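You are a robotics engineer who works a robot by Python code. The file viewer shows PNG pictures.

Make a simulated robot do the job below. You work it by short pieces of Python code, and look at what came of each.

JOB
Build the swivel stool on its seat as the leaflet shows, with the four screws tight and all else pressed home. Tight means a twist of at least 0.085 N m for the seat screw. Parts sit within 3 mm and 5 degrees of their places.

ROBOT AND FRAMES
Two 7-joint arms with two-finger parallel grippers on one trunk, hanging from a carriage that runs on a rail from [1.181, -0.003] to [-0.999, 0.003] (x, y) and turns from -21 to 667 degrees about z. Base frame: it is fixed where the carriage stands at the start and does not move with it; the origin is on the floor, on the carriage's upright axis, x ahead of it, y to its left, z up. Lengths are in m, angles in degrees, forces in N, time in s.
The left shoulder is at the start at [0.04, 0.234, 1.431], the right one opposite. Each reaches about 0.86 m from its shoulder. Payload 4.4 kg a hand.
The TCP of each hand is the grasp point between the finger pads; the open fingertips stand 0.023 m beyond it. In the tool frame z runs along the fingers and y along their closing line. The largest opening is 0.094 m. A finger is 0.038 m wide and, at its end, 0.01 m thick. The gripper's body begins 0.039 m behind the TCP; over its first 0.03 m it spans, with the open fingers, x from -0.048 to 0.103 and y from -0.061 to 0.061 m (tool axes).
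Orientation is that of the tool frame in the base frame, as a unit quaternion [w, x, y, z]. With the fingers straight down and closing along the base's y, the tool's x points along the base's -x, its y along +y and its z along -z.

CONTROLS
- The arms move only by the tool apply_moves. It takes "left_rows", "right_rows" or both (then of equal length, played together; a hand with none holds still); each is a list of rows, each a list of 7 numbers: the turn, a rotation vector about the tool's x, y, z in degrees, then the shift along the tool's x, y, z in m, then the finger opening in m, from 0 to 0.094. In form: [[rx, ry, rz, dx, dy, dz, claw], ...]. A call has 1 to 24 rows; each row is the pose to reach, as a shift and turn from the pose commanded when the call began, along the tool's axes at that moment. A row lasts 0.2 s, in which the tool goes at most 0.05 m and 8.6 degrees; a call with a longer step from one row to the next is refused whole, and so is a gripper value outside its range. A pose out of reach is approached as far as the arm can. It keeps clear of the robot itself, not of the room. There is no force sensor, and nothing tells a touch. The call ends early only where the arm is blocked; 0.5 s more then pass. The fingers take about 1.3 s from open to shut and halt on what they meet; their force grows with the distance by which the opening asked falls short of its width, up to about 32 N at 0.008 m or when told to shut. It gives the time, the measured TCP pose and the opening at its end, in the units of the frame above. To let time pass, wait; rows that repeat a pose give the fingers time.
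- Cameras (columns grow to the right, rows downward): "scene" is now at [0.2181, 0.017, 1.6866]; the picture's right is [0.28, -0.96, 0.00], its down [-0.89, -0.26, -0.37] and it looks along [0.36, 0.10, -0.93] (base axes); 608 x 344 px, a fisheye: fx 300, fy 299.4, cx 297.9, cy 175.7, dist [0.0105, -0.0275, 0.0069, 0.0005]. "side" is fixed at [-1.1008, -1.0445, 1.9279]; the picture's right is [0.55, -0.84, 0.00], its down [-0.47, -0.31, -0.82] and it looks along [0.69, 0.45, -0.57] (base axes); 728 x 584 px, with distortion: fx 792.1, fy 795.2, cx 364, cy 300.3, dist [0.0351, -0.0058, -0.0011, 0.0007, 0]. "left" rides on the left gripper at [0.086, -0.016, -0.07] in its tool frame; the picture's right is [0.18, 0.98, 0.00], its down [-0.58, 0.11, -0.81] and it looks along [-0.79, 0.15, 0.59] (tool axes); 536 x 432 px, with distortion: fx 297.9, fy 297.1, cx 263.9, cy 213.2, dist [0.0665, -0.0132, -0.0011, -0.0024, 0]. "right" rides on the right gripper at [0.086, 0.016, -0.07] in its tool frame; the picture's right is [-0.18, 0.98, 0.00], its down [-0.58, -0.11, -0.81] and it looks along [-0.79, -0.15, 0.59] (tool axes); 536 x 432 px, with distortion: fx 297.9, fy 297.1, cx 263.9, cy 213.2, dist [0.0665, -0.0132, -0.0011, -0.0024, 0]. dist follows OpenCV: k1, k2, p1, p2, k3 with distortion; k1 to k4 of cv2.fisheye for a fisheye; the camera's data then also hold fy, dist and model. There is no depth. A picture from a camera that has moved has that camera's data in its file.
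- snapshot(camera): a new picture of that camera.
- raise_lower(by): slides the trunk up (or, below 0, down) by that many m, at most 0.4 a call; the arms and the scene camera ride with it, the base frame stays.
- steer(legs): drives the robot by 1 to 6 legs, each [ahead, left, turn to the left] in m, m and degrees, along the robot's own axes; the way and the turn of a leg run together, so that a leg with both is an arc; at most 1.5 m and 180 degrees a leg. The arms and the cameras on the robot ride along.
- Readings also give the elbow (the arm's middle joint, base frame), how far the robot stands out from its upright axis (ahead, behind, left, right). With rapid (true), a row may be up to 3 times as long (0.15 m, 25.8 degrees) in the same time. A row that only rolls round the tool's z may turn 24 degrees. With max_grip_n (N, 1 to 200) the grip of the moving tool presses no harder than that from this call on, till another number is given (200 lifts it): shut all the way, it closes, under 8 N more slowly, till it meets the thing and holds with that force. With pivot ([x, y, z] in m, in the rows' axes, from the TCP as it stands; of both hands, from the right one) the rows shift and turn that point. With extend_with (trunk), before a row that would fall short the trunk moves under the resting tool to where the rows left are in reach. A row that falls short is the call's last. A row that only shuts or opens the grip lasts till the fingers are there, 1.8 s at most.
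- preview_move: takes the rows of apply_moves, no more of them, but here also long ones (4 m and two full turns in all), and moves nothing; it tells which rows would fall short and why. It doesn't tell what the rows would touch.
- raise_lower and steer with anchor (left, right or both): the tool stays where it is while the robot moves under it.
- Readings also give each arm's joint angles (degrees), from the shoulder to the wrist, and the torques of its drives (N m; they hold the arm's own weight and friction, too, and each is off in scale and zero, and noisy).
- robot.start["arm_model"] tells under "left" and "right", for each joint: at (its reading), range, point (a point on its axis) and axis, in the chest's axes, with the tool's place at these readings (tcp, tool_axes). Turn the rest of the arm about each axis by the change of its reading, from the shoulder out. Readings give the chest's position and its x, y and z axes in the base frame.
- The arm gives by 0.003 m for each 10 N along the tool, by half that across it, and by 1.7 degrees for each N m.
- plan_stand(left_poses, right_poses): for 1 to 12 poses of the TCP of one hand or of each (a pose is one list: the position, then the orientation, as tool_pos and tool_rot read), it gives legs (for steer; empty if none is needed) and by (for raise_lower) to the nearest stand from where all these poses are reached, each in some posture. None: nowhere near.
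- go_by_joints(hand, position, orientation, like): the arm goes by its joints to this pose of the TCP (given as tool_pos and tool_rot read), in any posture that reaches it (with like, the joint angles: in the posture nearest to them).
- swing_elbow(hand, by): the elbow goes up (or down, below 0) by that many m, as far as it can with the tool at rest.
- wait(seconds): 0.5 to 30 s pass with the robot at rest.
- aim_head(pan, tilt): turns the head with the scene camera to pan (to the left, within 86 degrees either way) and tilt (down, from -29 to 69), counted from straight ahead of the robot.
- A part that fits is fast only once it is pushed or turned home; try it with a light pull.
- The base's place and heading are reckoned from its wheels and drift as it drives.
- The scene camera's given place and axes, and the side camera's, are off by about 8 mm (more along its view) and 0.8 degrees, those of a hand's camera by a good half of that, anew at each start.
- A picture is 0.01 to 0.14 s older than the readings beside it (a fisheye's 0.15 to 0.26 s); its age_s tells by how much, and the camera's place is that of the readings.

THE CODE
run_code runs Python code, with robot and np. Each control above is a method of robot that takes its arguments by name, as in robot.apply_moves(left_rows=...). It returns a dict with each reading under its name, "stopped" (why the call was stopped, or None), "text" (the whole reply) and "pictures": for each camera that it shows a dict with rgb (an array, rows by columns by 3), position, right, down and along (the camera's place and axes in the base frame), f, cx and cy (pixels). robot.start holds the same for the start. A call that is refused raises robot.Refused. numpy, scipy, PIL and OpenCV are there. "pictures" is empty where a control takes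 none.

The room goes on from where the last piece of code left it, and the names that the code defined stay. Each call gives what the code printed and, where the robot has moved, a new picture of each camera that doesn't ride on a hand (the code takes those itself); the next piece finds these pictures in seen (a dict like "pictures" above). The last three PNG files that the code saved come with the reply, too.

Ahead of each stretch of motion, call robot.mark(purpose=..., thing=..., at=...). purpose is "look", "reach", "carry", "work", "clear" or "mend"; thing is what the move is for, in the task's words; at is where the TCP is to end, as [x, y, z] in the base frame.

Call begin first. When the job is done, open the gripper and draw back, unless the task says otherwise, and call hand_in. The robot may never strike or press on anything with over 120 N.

Request:
begin()

```text
The code runs in /workdir/runs/start0.
t: 0.0
left_tool_pos: [0.3757, -0.0493, 1.0283]
left_tool_rot: [0.0, 0.0, 1.0, 0.0]
left_gripper_width: 0.094
left_joint angles: [16.1, -6.0, -44.0, 99.6, 7.6, -115.1, 47.1]
left_joint torques: [10.92, -9.1, 2.06, 7.47, -0.09, -0.22, 0.22]
left_elbow: [0.1655, 0.1756, 1.0829]
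right_tool_pos: [0.4142, -0.4446, 0.9977]
right_tool_rot: [0.0, 0.0, 1.0, 0.0]
right_gripper_width: 0.0937
right_joint angles: [3.7, 42.2, -6.6, 98.1, 42.5, -95.3, 10.4]
right_joint torques: [9.86, 12.19, 6.3, 5.19, -0.11, 0.08, -0.04]
right_elbow: [0.0893, -0.4795, 1.1525]
trunk travel left (down, up): [-0.568, 0.202]
robot x, y, heading: [0.0006, -0.0008, 0.0]
stands out: [0.462, 0.094, 0.297, 0.559]
chest position: [0.0003, 0.0005, 1.4315]
chest axes: [[1.0, 0.0, 0.0], [0.0, 1.0, 0.0], [0.0, 0.0, 1.0]]
head pan, tilt: [16.3, 68.2]
at 0 s; pictures: scene, side
```

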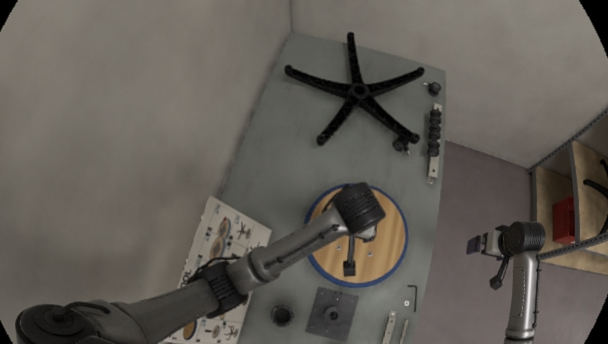

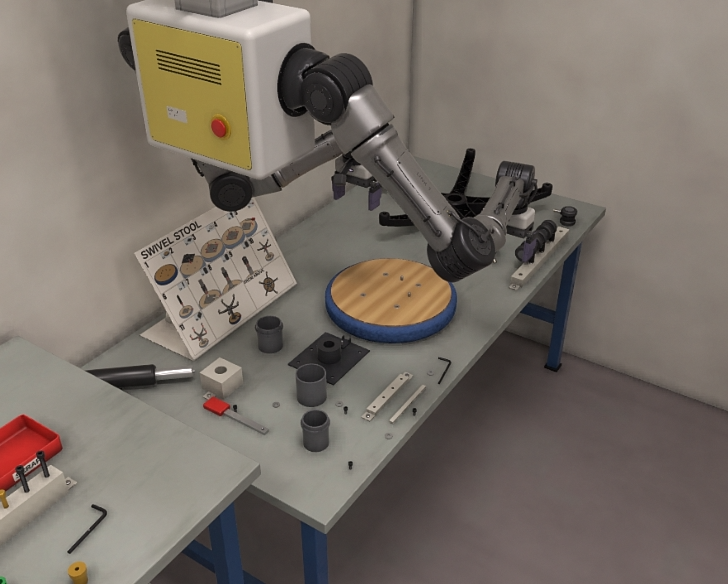

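```python
from PIL import Image
import cv2, os, json
print(robot.start.keys())
print(robot.start["arm_model"])
def save(p,name,s=2,crop=None):
    im=p['rgb'] if isinstance(p,dict) else p
    if crop: im=im[crop[1]:crop[3],crop[0]:crop[2]]
    im=cv2.resize(np.ascontiguousarray(im),None,fx=s,fy=s,interpolation=cv2.INTER_CUBIC)
    Image.fromarray(im).save(name)
P={}
for c in ['scene','side','left','right']:
    r=robot.snapshot(camera=c); P[c]=r['pictures'][c]
    print(c,{k:v for k,v in P[c].items() if k!='rgb'})
save(P['side'],'a.png',6,(125,190,310,370))
save(P['left'],'b.png',2)
save(P['right'],'c.png',2)
print(os.getcwd())
```

```text
dict_keys(['stopped', 'text', 't', 'left_tool_pos', 'left_tool_rot', 'left_gripper_width', 'left_joint angles', 'left_joint torques', 'left_elbow', 'right_tool_pos', 'right_tool_rot', 'right_gripper_width', 'right_joint angles', 'right_joint torques', 'right_elbow', 'trunk travel left (down, up)', 'robot x, y, heading', 'stands out', 'chest position', 'chest axes', 'head pan, tilt', 'pictures', 'arm_model'])
{'left': {'at': [16.05, -6.0, -43.98, 99.62, 7.6, -115.13, 47.12], 'range': [[-66.0, 170.0], [-23.0, 147.0], [-147.0, 147.0], [2.0, 144.0], [-164.0, 164.0], [-115.0, 115.0], [-172.0, 172.0]], 'point': [[0.04, 0.1614, 0.0], [0.04, 0.2343, 0.0], [0.0709, 0.2226, -0.1074], [0.164, 0.1736, -0.3495], [0.2401, 0.0977, -0.3333], [0.3765, -0.0492, -0.2393], [0.3765, -0.0492, -0.2943]], 'axis': [[0.0, -1.0, 0.0], [0.961, 0.0, 0.2765], [-0.275, 0.1045, 0.9557], [-0.6881, -0.7157, -0.1197], [-0.6161, 0.6634, -0.4246], [-0.7327, -0.6805, 0.0], [0.0001, -0.0001, 1.0]], 'slides': [False, False, False, False, False, False, False], 'tcp': [0.3765, -0.0491, -0.4013], 'tool_axes': [[-1.0, -0.0001, 0.0001], [-0.0001, 1.0, 0.0001], [-0.0001, 0.0001,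 -1.0]]}, 'right': {'at': [3.72, 42.17, -6.63, 98.14, 42.46, -95.27, 10.39], 'range': [[-66.0, 170.0], [-23.0, 147.0], [-147.0, 147.0], [2.0, 144.0], [-164.0, 164.0], [-115.0, 115.0], [-172.0, 172.0]], 'point': [[0.04, -0.1614, 0.0], [0.04, -0.2344, 0.0], [0.0454, -0.3098, -0.0831], [0.0891, -0.4831, -0.2774], [0.1971, -0.4848, -0.2907], [0.4138, -0.445, -0.2704], [0.4138, -0.445, -0.3254]], 'axis': [[0.0, -1.0, 0.0], [-0.9979, 0.0, -0.0648], [0.048, -0.6713, -0.7396], [0.072, -0.7362, 0.6729], [0.9794, 0.1798, 0.0919], [0.1804, -0.9836, 0.0009], [0.0001, -0.0009, -1.0]], 'slides': [False, False, False, False, False, False, False], 'tcp': [0.4139, -0.4451, -0.4324], 'tool_axes': [[-1.0, -0.0001, -0.0001], [-0.0001, 1.0, -0.0009], [0.0001, -0.0009, -1.0]]}}
scene {'position': array([0.2181, 0.017 , 1.6866]), 'right': array([ 0.2809, -0.9597,  0.    ]), 'down': array([-0.8912, -0.2608, -0.3712]), 'along': array([ 0.3563,  0.1043, -0.9285]), 'f': 300.0, 'cx': 297.9, 'cy': 175.7, 'fy': 299.4, 'dist': array([ 0.0105, -0.0275,  0.0069,  0.0005]), 'model': 'fisheye', 'age_s': 0.229}
side {'position': array([-1.1008, -1.0445,  1.9279]), 'right': array([ 0.5467, -0.8373,  0.    ]), 'down': array([-0.4732, -0.309 , -0.825 ]), 'along': array([ 0.6908,  0.451 , -0.5651]), 'f': 792.1, 'cx': 364.0, 'cy': 300.3, 'fy': 795.2, 'dist': array([ 0.0351, -0.0058, -0.0011,  0.0007,  0.    ]), 'model': 'radial', 'age_s': 0.091}
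left {'position': array([ 0.2899, -0.0642,  1.1002]), 'right': array([-1.838e-01,  9.830e-01,  6.000e-04]), 'down': array([0.582 , 0.1084, 0.806 ]), 'along': array([ 0.7922,  0.1485, -0.592 ]), 'f': 297.9, 'cx': 263.9, 'cy': 213.2, 'fy': 297.1, 'dist': array([ 0.0665, -0.0132, -0.0011, -0.0024,  0.    ]), 'model': 'radial', 'age_s': 0.027}
right {'position': array([ 0.3267, -0.4293,  1.0669]), 'right': array([ 0.1845,  0.9828, -0.0016]), 'down': array([ 0.5828, -0.1082,  0.8054]), 'along': array([ 0.7914, -0.1495, -0.5928]), 'f': 297.9, 'cx': 263.9, 'cy': 213.2, 'fy': 297.1, 'dist': array([ 0.0665, -0.0132, -0.0011, -0.0024,  0.    ]), 'model': 'radial', 'age_s': 0.026}
/workdir/runs/start0
at 0 s; pictures: a.png, b.png, c.png
```

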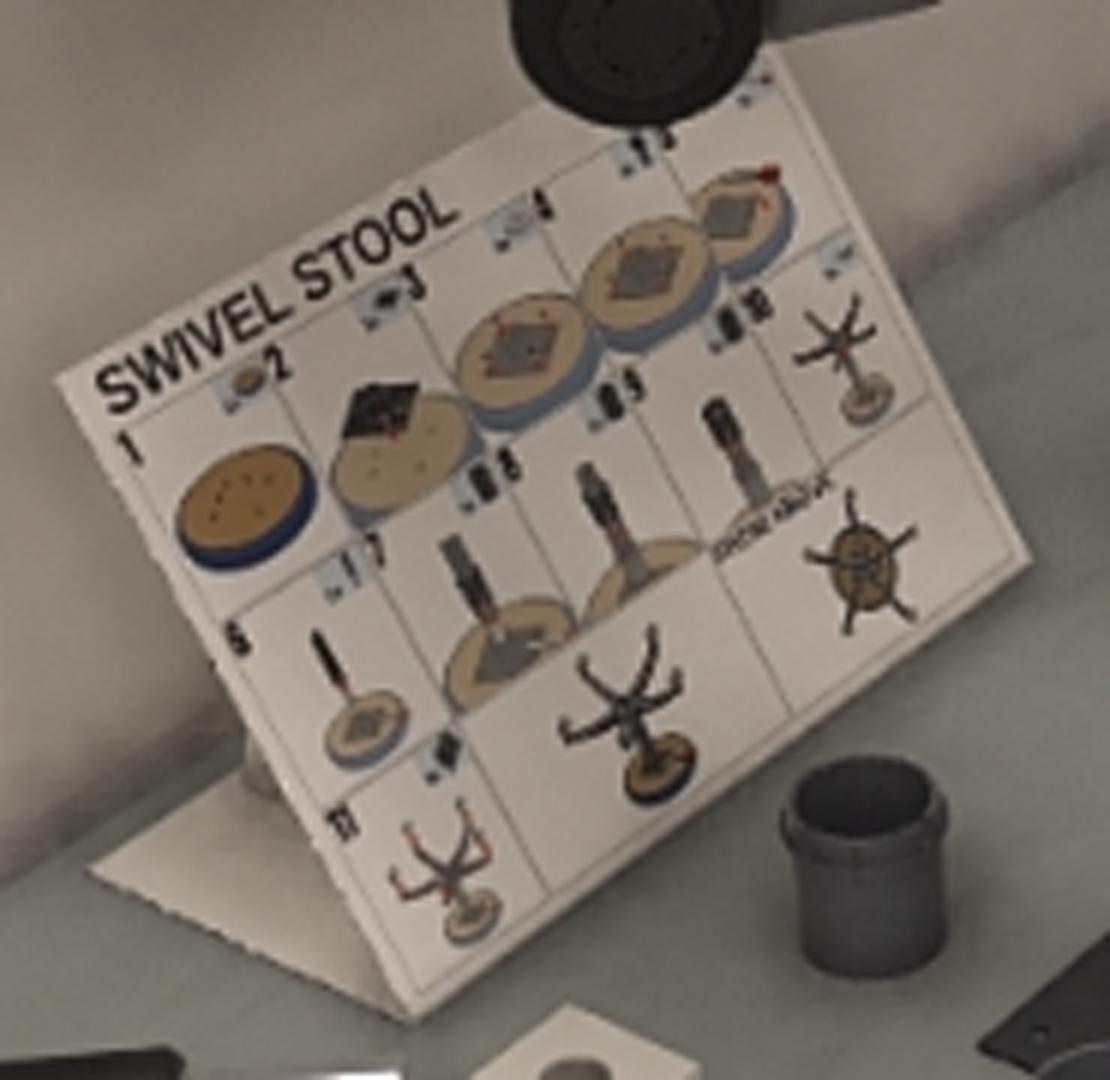

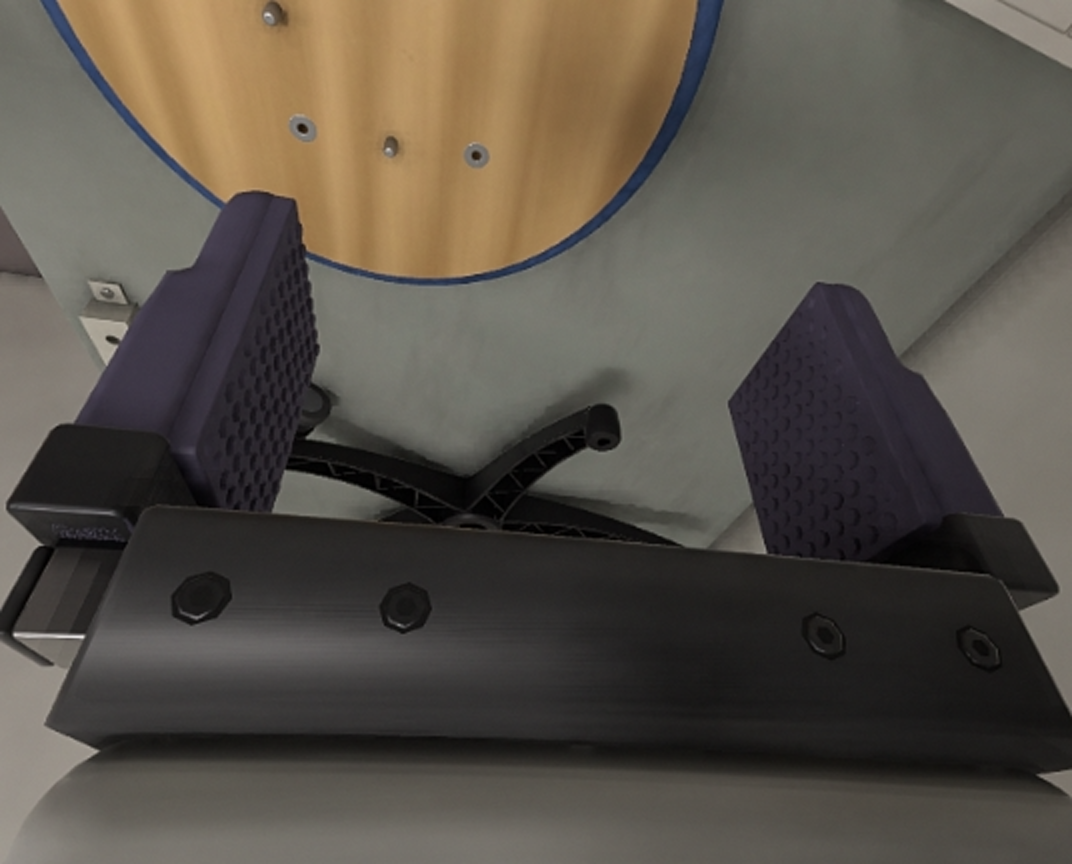

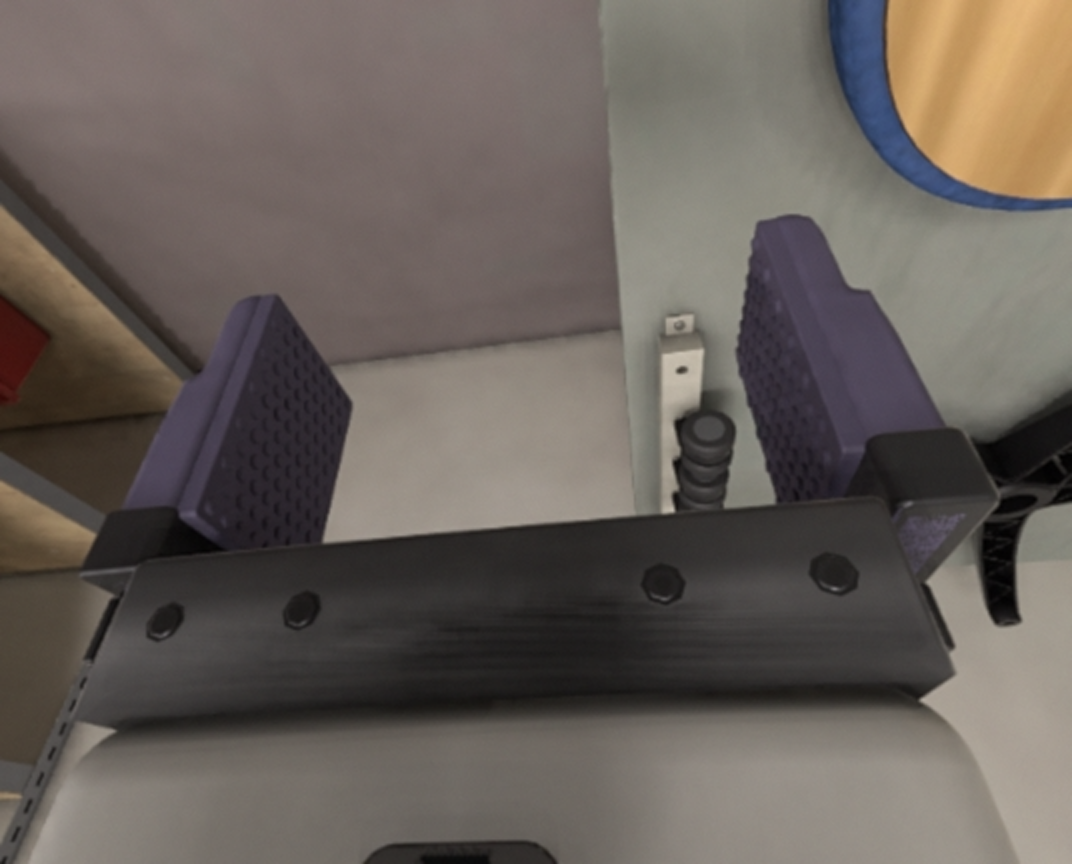

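```python
save(P['side'],'a.png',4,(170,300,470,490))
save(P['side'],'b.png',4,(320,130,620,350))
save(P['scene'],'c.png',3,(150,10,470,344))
```

```text
at 0 s; pictures: a.png, b.png, c.png
```

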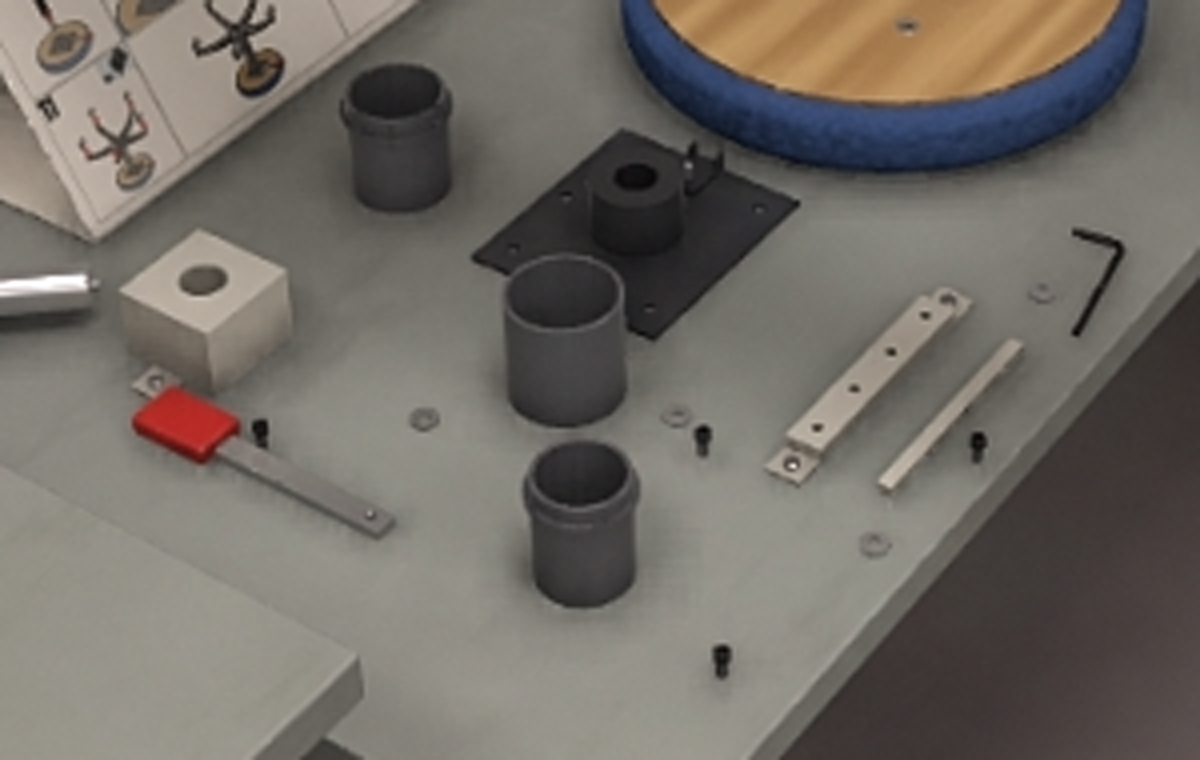

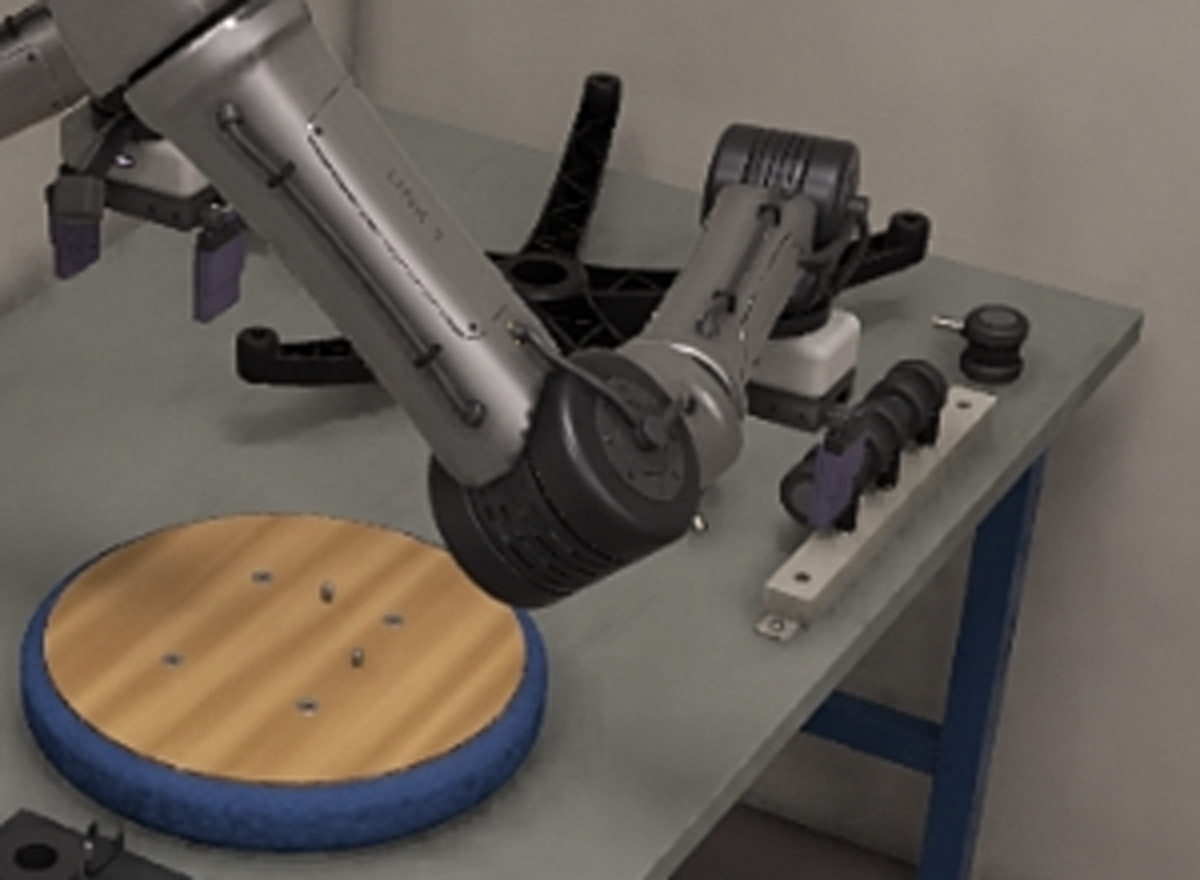

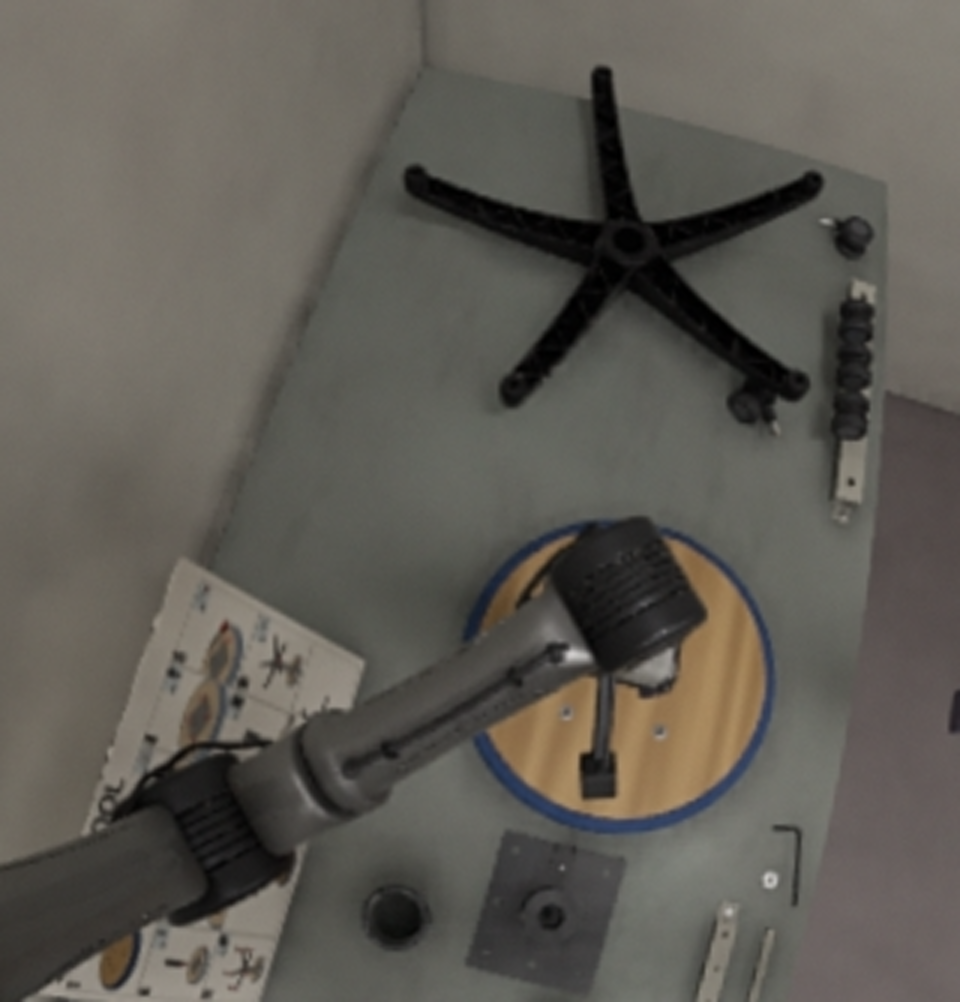

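```python
from scipy.spatial.transform import Rotation as Rot
from scipy.optimize import least_squares
np.set_printoptions(precision=4,suppress=True,linewidth=160)
def Kof(p): return np.array([[p['f'],0,p['cx']],[0,p.get('fy',p['f']),p['cy']],[0,0,1.]])
def Rof(p): return np.array([p['right'],p['down'],p['along']]).T
def ray(p,uv):
    uv=np.array(uv,float).reshape(-1,1,2)
    if p.get('model')=='fisheye': n=cv2.fisheye.undistortPoints(uv,Kof(p),np.array(p['dist'],float))
    else: n=cv2.undistortPointsIter(uv,Kof(p),np.array(p['dist'],float),None,None,(3,50,1e-9))
    n=n.reshape(-1,2); d=np.c_[n,np.ones(len(n))]@Rof(p).T
    d/=np.linalg.norm(d,axis=1)[:,None]
    return d[0] if len(d)==1 else d
def proj(p,X):
    X=np.array(X,float).reshape(-1,3); c=(X-p['position'])@Rof(p)
    if p.get('model')=='fisheye': uv=cv2.fisheye.projectPoints(c.reshape(-1,1,3),np.zeros(3),np.zeros(3),Kof(p),np.array(p['dist'],float))[0]
    else: uv=cv2.projectPoints(c.reshape(-1,1,3),np.zeros(3),np.zeros(3),Kof(p),np.array(p['dist'],float))[0]
    uv=uv.reshape(-1,2)
    return uv[0] if len(uv)==1 else uv
def onz(p,uv,z):
    d=ray(p,uv); o=np.array(p['position'])
    if d.ndim==1: return o+d*(z-o[2])/d[2]
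    return o+d*((z-o[2])/d[:,2])[:,None]
def tri(*obs):
    A=np.zeros((3,3));b=np.zeros(3)
    for p,uv in obs:
        d=ray(p,uv);M=np.eye(3)-np.outer(d,d);A+=M;b+=M@p['position']
    X=np.linalg.solve(A,b)
    res=[np.linalg.norm(np.cross(X-p['position'],ray(p,uv))) for p,uv in obs]
    return X,np.round(res,4)
def cr(x,y,s,o): return (o[0]+(x+.5)/s-.5,o[1]+(y+.5)/s-.5)
sa=lambda x,y:cr(x,y,4,(170,300)); sb=lambda x,y:cr(x,y,4,(320,130)); sc=lambda x,y:cr(x,y,3,(150,10)); l2=lambda x,y:cr(x,y,2,(0,0))
print('washer',tri((P['side'],sa(1043,292)),(P['scene'],sc(770,880))))
print('corner',tri((P['side'],sb(1142,312)),(P['scene'],sc(886,183))))
print('rack bolt',tri((P['side'],sb(778,625)),(P['scene'],sc(843,511)),(P['left'],l2(107,293)),(P['right'],l2(680,325))))
print('rack bolt hands',tri((P['left'],l2(107,293)),(P['right'],l2(680,325))))
print('ins1',tri((P['side'],sb(173,659)),(P['scene'],sc(566,713))))
print('ins2',tri((P['side'],sb(307,707)),(P['scene'],sc(660,732))))
print('ins3',tri((P['side'],sb(262,577)),(P['left'],l2(476,155))))
print('ins4',tri((P['side'],sb(393,620)),(P['left'],l2(302,128))))
print('pin1',tri((P['side'],sb(327,587)),(P['left'],l2(390,150))))
print('pin2',tri((P['side'],sb(357,653)),(P['left'],l2(271,18))))
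print('plate sock',tri((P['side'],sa(636,177)),(P['scene'],sc(551,915))))
print('sleeve',tri((P['side'],sa(397,95)),(P['scene'],sc(396,917))))
print('star',tri((P['side'],sb(538,270)),(P['scene'],sc(628,242))))
```

```text
washer (array([ 0.2593, -0.3546,  0.6742]), array([0.0019, 0.0019]))
corner (array([ 1.3632, -0.4147,  0.6594]), array([0.0008, 0.0008]))
rack bolt (array([ 0.7296, -0.3659,  0.6735]), array([0.0012, 0.0038, 0.0016, 0.0036]))
rack bolt hands (array([ 0.7256, -0.3657,  0.675 ]), array([0.0018, 0.0018]))
ins1 (array([ 0.3843, -0.0703,  0.7304]), array([0.0009, 0.0009]))
ins2 (array([ 0.3895, -0.1745,  0.728 ]), array([0.0004, 0.0004]))
ins3 (array([ 0.508 , -0.0609,  0.7247]), array([0.0041, 0.0041]))
ins4 (array([ 0.5108, -0.1675,  0.7255]), array([0.0026, 0.0026]))
pin1 (array([ 0.5098, -0.1138,  0.7339]), array([0.0035, 0.0035]))
pin2 (array([ 0.4496, -0.1737,  0.7348]), array([0.0032, 0.0032]))
plate sock (array([ 0.1689, -0.1116,  0.719 ]), array([0.0014, 0.0014]))
sleeve (array([0.1258, 0.0424, 0.7468]), array([0.0012, 0.0012]))
star (array([ 1.0159, -0.0113,  0.733 ]), array([0.0043, 0.0043]))
at 0 s; pictures: none, as the robot has not moved
```

```python
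ZT=0.672
S=P['side']
for n,uv,z in [('w1',sa(425,418),0),('w2',sa(676,414),0),('w3',sa(1043,292),0),('w4',sa(875,543),0),
 ('s1',sa(261,445),0),('s2',sa(703,455),0),('s3',sa(978,460),0),('s4',sa(722,676),0),
 ('key long end',sa(1077,333),0),('key corner',sa(1122,245),0),('key short',sa(1075,232),0),
 ('lever pin',sa(371,515),.004),('lever grip',sa(185,420),.01),('block hole',sa(203,280),.05),
 ('slvB top',sa(565,290),.075),('slvC top',sa(582,473),.075),('rack0',sa(817,428),.012),('rack3',sa(925,315),.012),('bar0',sa(885,485),.005),('bar1',sa(1017,345),.005),
 ('gas tip',(193,372),.015),('gas mid',(155,375),.02),('gas end',(88,375),.025),('bench corner',(326,530),0),
 ('leaf bl',cr(412,1018,6,(125,190)),0),('leaf br',cr(1030,560,6,(125,190)),0),('leaf back',cr(88,870,6,(125,190)),0),
 ('pl0',sa(472,258),.003),('pl1',sa(622,129),.003),('pl2',sa(800,203),.003),('pl3',sa(653,338),.003)]:
    print(n,onz(S,uv,ZT+z))
print('leaf tr',tri((S,cr(768,42,6,(125,190))),(P['scene'],sc(183,558))))
print('leaf br',tri((S,cr(1030,560,6,(125,190))),(P['scene'],sc(363,660))))
print('scene wall',onz(P['scene'],sc(425,68),ZT),onz(P['scene'],sc(215,545),ZT))
save(S,'a.png',4,(0,320,280,584))
```

```text
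w1 [-0.04   -0.1041  0.672 ]
w2 [ 0.0436 -0.2259  0.672 ]
w3 [ 0.26   -0.3523  0.672 ]
w4 [ 0.0164 -0.3805  0.672 ]
s1 [-0.1105 -0.0386  0.672 ]
s2 [ 0.0231 -0.2591  0.672 ]
s3 [ 0.1068 -0.3948  0.672 ]
s4 [-0.114  -0.3647  0.672 ]
key long end [ 0.2373 -0.3886  0.672 ]
key corner [ 0.3276 -0.3715  0.672 ]
key short [ 0.3229 -0.3404  0.672 ]
lever pin [-0.124  -0.1321  0.676 ]
lever grip [-0.1262  0.0046  0.682 ]
block hole [-0.0586  0.0455  0.722 ]
slvB top [ 0.028  -0.1597  0.747 ]
slvC top [-0.0916 -0.259   0.747 ]
rack0 [ 0.0675 -0.3091  0.684 ]
rack3 [ 0.1887 -0.3096  0.684 ]
bar0 [ 0.0549 -0.3634  0.677 ]
bar1 [ 0.2024 -0.3663  0.677 ]
gas tip [-0.0717  0.127   0.687 ]
gas mid [-0.1343  0.1914  0.692 ]
gas end [-0.2259  0.3212  0.697 ]
bench corner [-0.2747 -0.4157  0.672 ]
leaf bl [-0.0218  0.1756  0.672 ]
leaf br [0.4014 0.1707 0.672 ]
leaf back [-0.0227  0.3663  0.672 ]
pl0 [ 0.0902 -0.0385  0.675 ]
pl1 [ 0.2513 -0.039   0.675 ]
pl2 [ 0.2492 -0.1803  0.675 ]
pl3 [ 0.0894 -0.1773  0.675 ]
leaf tr (array([0.3934, 0.3128, 0.9139]), array([0.0081, 0.0081]))
leaf br (array([0.3881, 0.1619, 0.6824]), array([0.0015, 0.0015]))
scene wall [1.3372 0.3786 0.672 ] [0.47   0.3817 0.672 ]
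at 0 s; pictures: a.png
```

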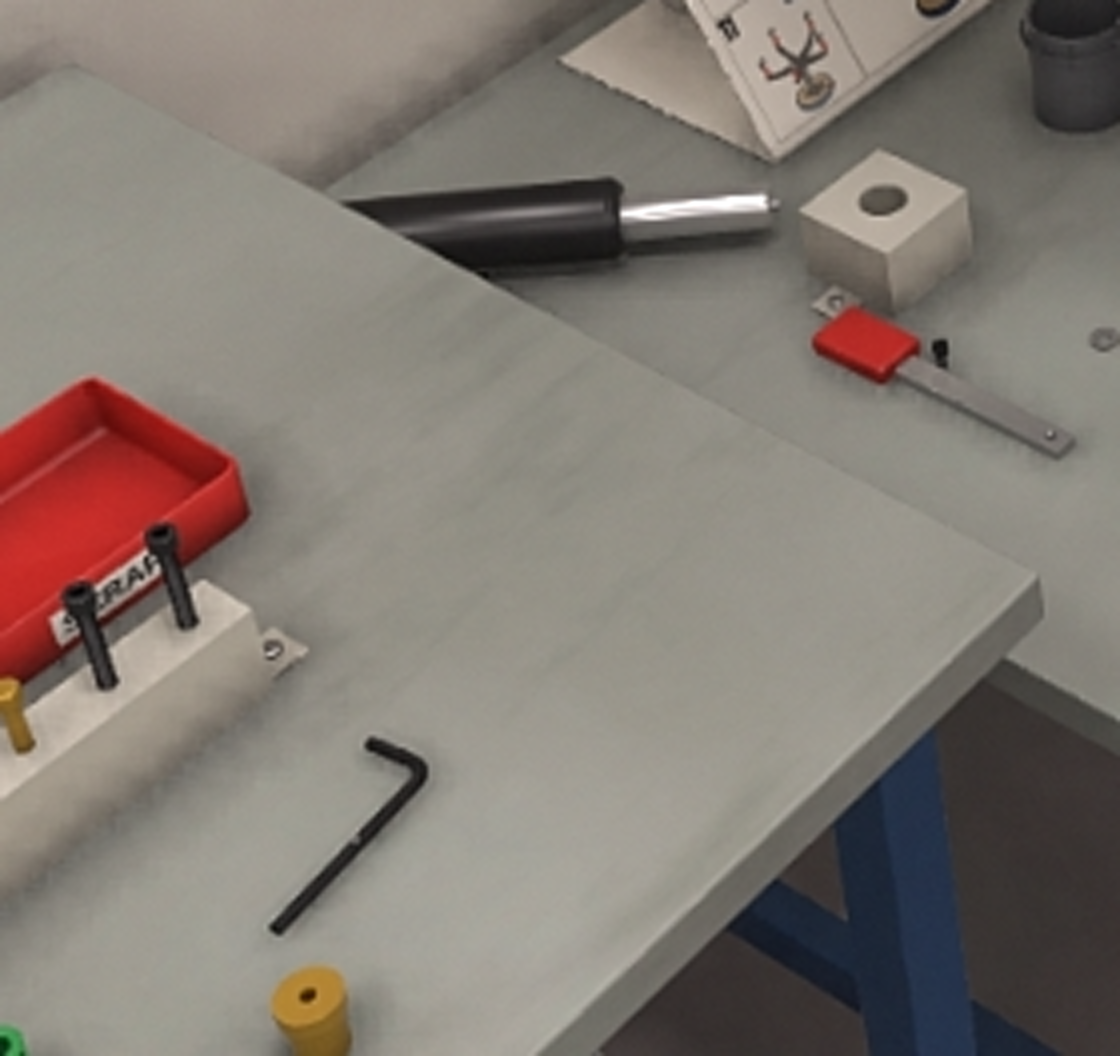

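```python
import pickle
from scipy.spatial.transform import Slerp
def q2R(q): return Rot.from_quat([q[1],q[2],q[3],q[0]]).as_matrix()
def R2q(R):
    x,y,z,w=Rot.from_matrix(R).as_quat(); return [float(w),float(x),float(y),float(z)]
def Rz(a): return Rot.from_euler('z',a,degrees=True).as_matrix()
def Rx(a): return Rot.from_euler('x',a,degrees=True).as_matrix()
def Ry(a): return Rot.from_euler('y',a,degrees=True).as_matrix()
R0=np.diag([-1.,1,-1])
def down(yaw=0,tilt=0):   # yaw: direction in which the hand camera looks; tilt>0 leans the fingers that way
    return Rz(yaw)@Ry(-tilt)@R0
def ang(A,B): return np.degrees(np.linalg.norm(Rot.from_matrix(A.T@B).as_rotvec()))
AM=robot.start['arm_model']
def fk(h,q):
    m=AM[h];R=np.eye(3);t=np.zeros(3);pts=[]
    for i in range(7):
        a=np.array(m['axis'][i]);a/=np.linalg.norm(a);p=np.array(m['point'][i])
        pts.append(R@p+t)
        Ri=Rot.from_rotvec(a*np.radians(q[i]-m['at'][i])).as_matrix()
        t=R@(p-Ri@p)+t;R=R@Ri
    return R@np.array(m['tcp'])+t,R@np.array(m['tool_axes']).T,np.array(pts)
def ik(h,p,R,q0,chest,w=0.0003):
    lo,hi=np.array(AM[h]['range']).T
    q0=np.clip(np.array(q0,float),lo+.1,hi-.1)
    def f(q):
        a,B,_=fk(h,q); return np.r_[(a+chest-p)*10,Rot.from_matrix(B.T@R).as_rotvec()*3,w*(q-q0)]
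    s=least_squares(f,q0,bounds=(lo,hi))
    a,B,pts=fk(h,s.x)
    return np.round(s.x,0),round(float(np.linalg.norm(a+chest-p)),4),round(ang(B,R),1),np.round(pts[3]+chest,2)
last=robot.start
CMD={h:[np.array(last[h+'_tool_pos']),R0.copy(),0.094] for h in('left','right')}
def meas(h,r=None):
    r=r or last; return np.array(r[h+'_tool_pos']),q2R(r[h+'_tool_rot'])
def sync(h): CMD[h][0],CMD[h][1]=meas(h)
def rel(h,p,R,g):
    p0,Rc,_=CMD[h]
    return [float(v) for v in np.r_[np.degrees(Rot.from_matrix(Rc.T@R).as_rotvec()),Rc.T@(np.array(p)-p0),g]]
def pv(h,*poses):
    r=robot.preview_move(**{h+'_rows':[rel(h,p,R,CMD[h][2]) for p,R in poses]}); print(r['text']); return r
ch=np.array(last['chest position'])
for p,R in [((0.2,0.10,1.0),down(90,0)),((0.2,0.156,0.91),down(90,0)),((0.2,0.12,0.9),down(90,15)),((0.2,0.10,0.86),down(90,20))]:
    print(ik('left',np.array(p),R,last['left_joint angles'],ch))
    pv('left',(p,R))
```

```text
(array([ -30.,  -11.,  -21.,  133.,  -20., -106.,   97.]), 0.0, np.float64(0.0), array([-0.12,  0.15,  1.1 ]))
every row is in reach
(array([-31.,  -9.,  -8., 121., -12., -90.,  92.]), 0.0, np.float64(0.0), array([-0.13,  0.17,  1.1 ]))
every row is in reach
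(array([-27.,  -3., -25., 114., -27., -96., 110.]), 0.0, np.float64(0.0), array([-0.1 ,  0.2 ,  1.08]))
every row is in reach
(array([-22.,  -2., -30., 103., -30., -94., 120.]), 0.0, np.float64(0.0), array([-0.08,  0.21,  1.08]))
every row is in reach
at 0 s; pictures: scene, side
```

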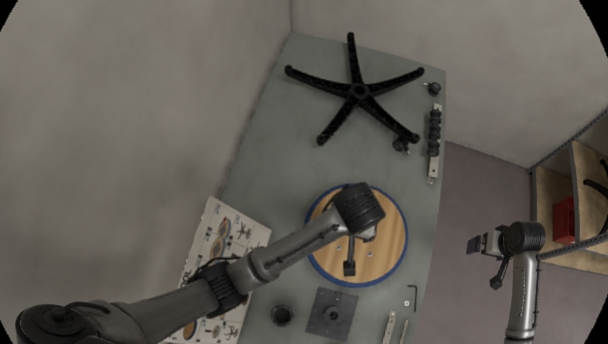

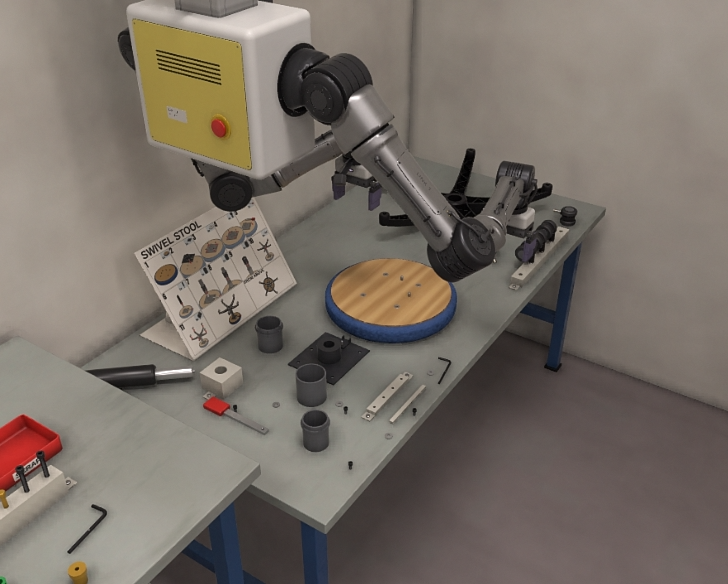

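```python
CAMN={'left':dict(t=np.array([0.086,-0.016,-0.07])),'right':dict(t=np.array([0.086,0.016,-0.07]))}
for h in CAMN:
    r=robot.snapshot(camera=h); p=r['pictures'][h]; a,R=meas(h,r)
    CAMN[h]['t']=R.T@(p['position']-a); CAMN[h]['R']=R.T@Rof(p); print(h,CAMN[h])
CAM={h:dict(CAMN[h]) for h in CAMN}
def vcam(h,a,R,C=None):
    C=C or CAM[h]; Rc=R@C['R']
    return dict(position=np.array(a)+R@C['t'],right=Rc[:,0],down=Rc[:,1],along=Rc[:,2],f=297.9,fy=297.1,cx=263.9,cy=213.2,dist=np.array([0.0665,-0.0132,-0.0011,-0.0024,0]),model='radial')
def path(h,wps,ease=True):
    # wps: (p,R,g[,step m per row[,deg per row]]); returns list of (p,R,g)
    p0,Ra,g0=CMD[h]; Ps=[np.array(p0)];Rs=[Ra];Gs=[g0];T=[0.]
    for w in wps:
        p=np.array(w[0],float) if w[0] is not None else Ps[-1];R=w[1] if w[1] is not None else Rs[-1];g=w[2] if w[2] is not None else Gs[-1]
        v=w[3] if len(w)>3 else 0.044; om=w[4] if len(w)>4 else 7.8
        n=max(np.linalg.norm(p-Ps[-1])/v,ang(R,Rs[-1])/om,abs(g-Gs[-1])/0.016,0.3)
        Ps.append(p);Rs.append(R);Gs.append(g);T.append(T[-1]+n)
    T=np.array(T);e=min(1.5,T[-1]/2) if ease else 1e-6
    tot=T[-1]+e; N=int(np.ceil(tot-1e-6)); out=[]
    sl=Slerp(T,Rot.from_matrix(Rs));Ps=np.array(Ps)
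    for k in range(1,N+1):
        t=k*tot/N
        s=t*t/(2*e) if t<e else (T[-1]-(tot-t)**2/(2*e) if t>tot-e else t-e/2)
        s=min(max(s,0),T[-1])
        hw=min(0.7,s,T[-1]-s); ss=np.clip(np.linspace(s-hw,s+hw,7),0,T[-1])
        p=np.array([np.interp(ss,T,Ps[:,i]).mean() for i in range(3)])
        out.append((p,sl(ss).mean().as_matrix(),float(np.interp(s,T,Gs))))
    return out
def show(r,hs=('left','right')):
    for h in hs:
        a,R=meas(h,r)
        print(h,'pos',a,'err',np.round((a-CMD[h][0])*1000,1),'rot',np.round(np.degrees(Rot.from_matrix(R@CMD[h][1].T).as_rotvec()),1),'grip',r[h+'_gripper_width'],'q',r[h+'_joint angles'],'elb',r[h+'_elbow'],'tq',r[h+'_joint torques'])
    print('t',r['t'],'chest',r['chest position'],'stopped',r['stopped'])
def play(left=None,right=None,quiet=False,**kw):
    global last
    tr={h:list(v) for h,v in (('left',left),('right',right)) if v}
    N=max(len(v) for v in tr.values())
    for h in tr: tr[h]+= [tr[h][-1]]*(N-len(tr[h]))
    nch=int(np.ceil(N/24)); sz=int(np.ceil(N/nch))
    for i in range(0,N,sz):
        r=robot.apply_moves(**{h+'_rows':[rel(h,*x) for x in v[i:i+sz]] for h,v in tr.items()},**kw); last=r
        if r['stopped']:
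            print('STOPPED',r['text'])
            for h,v in tr.items(): sync(h); CMD[h][2]=v[i:i+sz][-1][2]
            raise RuntimeError('stopped')
        for h,v in tr.items(): CMD[h]=list(v[i:i+sz][-1])
    if not quiet: show(r,tuple(tr))
    return r
def go(h,*wps,**kw): return play(**{h:path(h,wps)},**kw)
def grip(h,g,**kw): return play(**{h:[(CMD[h][0],CMD[h][1],g)]},**kw)
def mark(purpose,thing,at): robot.mark(purpose=purpose,thing=thing,at=[float(round(v,4)) for v in at])
SH={}
def snap(c,name=None):
    r=robot.snapshot(camera=c);p=dict(r['pictures'][c])
    if c in CAM:
        R=Rof(p)@CAMN[c]['R'].T; U,_,V=np.linalg.svd(R); R=U@V
        a,Rm=meas(c,r); p['tcp']=a;p['Rt']=Rm;p['hand']=c;p['grip']=r[c+'_gripper_width'];p['cmd']=(CMD[c][0].copy(),CMD[c][1].copy())
        p.update(vcam(c,a,Rm))
    if name: SH[name]=p
    return p
LF=np.array([(-0.022,0.173,0.675),(0.395,0.168,0.675),(0.393,0.31,0.914),(-0.022,0.315,0.914),(0.19,0.24,0.795)])
for p,R in [((0.2,0.10,1.0),down(90,0)),((0.2,0.12,0.9),down(90,15)),((0.2,0.10,0.9),down(90,25)),((0.2,0.10,0.92),down(90,35)),((0.2,0.05,0.9),down(90,15))]:
    print(p,np.round(proj(vcam('left',p,R),LF)).tolist(),ik('left',np.array(p),R,last['left_joint angles'],ch))
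```

```text
Traceback (most recent call last):
  File "code6", line 4, in <module>
    r=robot.snapshot(camera=h); p=r['pictures'][h]; a,R=meas(h,r)
                                                        ~~~~^^^^^
  File "code5", line 35, in meas
    r=r or last; return np.array(r[h+'_tool_pos']),q2R(r[h+'_tool_rot'])
                                 ~^^^^^^^^^^^^^^^
KeyError: 'left_tool_pos'
at 0 s; pictures: none, as the robot has not moved
```

```python
r=robot.snapshot(camera='left'); print({k:v for k,v in r.items() if k!='pictures'})
for h in ('left','right'):
  for i in range(2):
    p=robot.snapshot(camera=h)['pictures'][h]; a,R=meas(h)
    print(h,R.T@(p['position']-a),(R.T@Rof(p)).T.ravel())
```

```text
{'stopped': None, 'text': 'taken', 'taken': ''}
left [ 0.0858 -0.0149 -0.0719] [ 0.1838  0.983  -0.0006 -0.582   0.1084 -0.806  -0.7922  0.1485  0.592 ]
left [ 0.0858 -0.0149 -0.0719] [ 0.1838  0.983  -0.0006 -0.582   0.1084 -0.806  -0.7922  0.1485  0.592 ]
right [ 0.0875  0.0153 -0.0692] [-0.1845  0.9828  0.0016 -0.5828 -0.1082 -0.8054 -0.7914 -0.1495  0.5928]
right [ 0.0875  0.0153 -0.0692] [-0.1845  0.9828  0.0016 -0.5828 -0.1082 -0.8054 -0.7914 -0.1495  0.5928]
at 0 s; pictures: none, as the robot has not moved
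```

```python
def camR(h):
    s=-1 if h=='left' else 1
    al=np.array([-0.7918,-0.149*s,0.5924]);al/=np.linalg.norm(al)
    ri=np.cross([0,0,1.],-al);ri/=np.linalg.norm(ri)
    return np.array([ri,np.cross(al,ri),al]).T
CAMN={'left':dict(t=np.array([0.086,-0.016,-0.07]),R=camR('left')),'right':dict(t=np.array([0.086,0.016,-0.07]),R=camR('right'))}
print(CAMN)
CAM={h:dict(CAMN[h]) for h in CAMN}
def vcam(h,a,R,C=None):
    C=C or CAM[h]; Rc=R@C['R']
    return dict(position=np.array(a)+R@C['t'],right=Rc[:,0],down=Rc[:,1],along=Rc[:,2],f=297.9,fy=297.1,cx=263.9,cy=213.2,dist=np.array([0.0665,-0.0132,-0.0011,-0.0024,0]),model='radial')
def path(h,wps,ease=True):
    p0,Ra,g0=CMD[h]; Ps=[np.array(p0)];Rs=[Ra];Gs=[g0];T=[0.]
    for w in wps:
        p=np.array(w[0],float) if w[0] is not None else Ps[-1];R=w[1] if w[1] is not None else Rs[-1];g=w[2] if w[2] is not None else Gs[-1]
        v=w[3] if len(w)>3 else 0.044; om=w[4] if len(w)>4 else 7.8
        n=max(np.linalg.norm(p-Ps[-1])/v,ang(R,Rs[-1])/om,abs(g-Gs[-1])/0.016,0.3)
        Ps.append(p);Rs.append(R);Gs.append(g);T.append(T[-1]+n)
    T=np.array(T);e=min(1.5,T[-1]/2) if ease else 1e-6
    tot=T[-1]+e; N=int(np.ceil(tot-1e-6)); out=[]
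    sl=Slerp(T,Rot.from_matrix(Rs));Ps=np.array(Ps)
    for k in range(1,N+1):
        t=k*tot/N
        s=t*t/(2*e) if t<e else (T[-1]-(tot-t)**2/(2*e) if t>tot-e else t-e/2)
        s=min(max(s,0),T[-1])
        hw=min(0.7,s,T[-1]-s); ss=np.clip(np.linspace(s-hw,s+hw,7),0,T[-1])
        p=np.array([np.interp(ss,T,Ps[:,i]).mean() for i in range(3)])
        out.append((p,sl(ss).mean().as_matrix(),float(np.interp(s,T,Gs))))
    return out
def show(r,hs=('left','right')):
    for h in hs:
        a,R=meas(h,r)
        print(h,'pos',a,'err',np.round((a-CMD[h][0])*1000,1),'rot',np.round(np.degrees(Rot.from_matrix(R@CMD[h][1].T).as_rotvec()),1),'grip',r[h+'_gripper_width'],'q',r[h+'_joint angles'],'elb',r[h+'_elbow'],'tq',r[h+'_joint torques'])
    print('t',r['t'],'chest',r['chest position'],'stopped',r['stopped'])
LOG=[]
def play(left=None,right=None,quiet=False,**kw):
    global last
    tr={h:list(v) for h,v in (('left',left),('right',right)) if v}
    N=max(len(v) for v in tr.values())
    for h in tr: tr[h]+= [tr[h][-1]]*(N-len(tr[h]))
    nch=int(np.ceil(N/24)); sz=int(np.ceil(N/nch))
    for i in range(0,N,sz):
        r=robot.apply_moves(**{h+'_rows':[rel(h,*x) for x in v[i:i+sz]] for h,v in tr.items()},**kw); last=r
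        if r['stopped']:
            print('STOPPED',r['text'])
            for h,v in tr.items(): sync(h); CMD[h][2]=v[i:i+sz][-1][2]
            raise RuntimeError('stopped')
        for h,v in tr.items(): CMD[h]=list(v[i:i+sz][-1])
        LOG.append(({k:v for k,v in r.items() if k!='pictures'},{h:list(CMD[h]) for h in CMD}))
    if not quiet: show(r,tuple(tr))
    return r
def go(h,*wps,**kw): return play(**{h:path(h,wps)},**kw)
def grip(h,g,**kw): return play(**{h:[(CMD[h][0],CMD[h][1],g)]},**kw)
def mark(purpose,thing,at): robot.mark(purpose=purpose,thing=thing,at=[float(round(v,4)) for v in at])
SH={}
def snap(c,name=None):
    r=robot.snapshot(camera=c);p=dict(r['pictures'][c])
    if c in CAM:
        R=Rof(p)@CAMN[c]['R'].T; U,_,V=np.linalg.svd(R); R=U@V
        p['tcp_cam']=p['position']-R@CAMN[c]['t']; p['R_cam']=R
        a,Rm=meas(c); p['tcp_meas']=a;p['R_meas']=Rm;p['hand']=c;p['grip']=last[c+'_gripper_width'];p['cmd']=(CMD[c][0].copy(),CMD[c][1].copy())
        p['tcp']=(a+p['tcp_cam'])/2;p['Rt']=R
        p.update(vcam(c,p['tcp'],R))
    if name: SH[name]=p
    return p
snap('left','L0');snap('right','R0');SH['side0']=P['side'];SH['scene0']=P['scene']
LF=np.array([(-0.022,0.173,0.675),(0.395,0.168,0.675),(0.393,0.31,0.914),(-0.022,0.315,0.914),(0.19,0.24,0.795)])
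for p,R in [((0.2,0.10,1.0),down(90,0)),((0.2,0.12,0.9),down(90,15)),((0.2,0.10,0.9),down(90,25)),((0.2,0.10,0.92),down(90,35)),((0.2,0.05,0.9),down(90,15))]:
    print(p,np.round(proj(vcam('left',p,R),LF)).tolist(),ik('left',np.array(p),R,last['left_joint angles'],ch))
```

```text
{'left': {'t': array([ 0.086, -0.016, -0.07 ]), 'R': array([[ 0.1849, -0.5822, -0.7918],
       [ 0.9828,  0.1095,  0.149 ],
       [-0.    , -0.8057,  0.5924]])}, 'right': {'t': array([ 0.086,  0.016, -0.07 ]), 'R': array([[-0.1849, -0.5822, -0.7918],
       [ 0.9828, -0.1095, -0.149 ],
       [ 0.    , -0.8057,  0.5924]])}}
(0.2, 0.1, 1.0) [[422.0, 59.0], [68.0, -24.0], [28.0, 241.0], [411.0, 275.0], [250.0, 138.0]] (array([ -30.,  -11.,  -21.,  133.,  -20., -106.,   97.]), 0.0, np.float64(0.0), array([-0.12,  0.15,  1.1 ]))
(0.2, 0.12, 0.9) [[512.0, 20.0], [-30.0, -123.0], [-15.0, 280.0], [438.0, 310.0], [256.0, 147.0]] (array([-27.,  -3., -25., 114., -27., -96., 110.]), 0.0, np.float64(0.0), array([-0.1 ,  0.2 ,  1.08]))
(0.2, 0.1, 0.9) [[533.0, -12.0], [-48.0, -176.0], [16.0, 243.0], [420.0, 277.0], [258.0, 125.0]] (array([ -21.,   -1.,  -35.,  108.,  -34., -104.,  120.]), 0.0, np.float64(0.0), array([-0.07,  0.21,  1.07]))
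(0.2, 0.1, 0.92) [[595.0, -105.0], [-91.0, -323.0], [28.0, 183.0], [421.0, 227.0], [266.0, 65.0]] (array([ -17.,    1.,  -41.,  107.,  -40., -114.,  122.]), 0.0, np.float64(0.0), array([-0.05,  0.22,  1.07]))
(0.2, 0.05, 0.9) [[450.0, 82.0], [30.0, -9.0], [32.0, 290.0], [398.0, 313.0], [246.0, 182.0]] (array([-23.,  -6., -34., 107., -30., -99., 119.]), 0.0, np.float64(0.0), array([-0.08,  0.18,  1.08]))
at 0 s; pictures: none, as the robot has not moved
```

```python
tp=(0.255,0.125,0.915)
mark('look','leaflet',tp)
go('left',(tp,down(90,26),0.094))
p=snap('left','L1'); print(p['tcp_cam'],p['tcp_meas'])
Image.fromarray(cv2.resize(np.ascontiguousarray(p['rgb'][:300][::-1,::-1]),None,fx=3,fy=3,interpolation=cv2.INTER_CUBIC)).save('a.png')
```

```text
left pos [0.2552 0.1259 0.9165] err [0.2 0.9 1.5] rot [-0.   0.1  0.2] grip 0.094 q [-17.4, -5.6, -25.3, 108.0, -37.0, -103.6, 108.4] elb [-0.0431, 0.1822, 1.0686] tq [1.82, -5.91, -0.19, 7.73, -0.48, -0.38, 0.23]
t 3.2 chest [0.0004, 0.0005, 1.432] stopped None
[0.2561 0.1264 0.916 ] [0.2552 0.1259 0.9165]
at 3 s; pictures: scene, side, a.png
```

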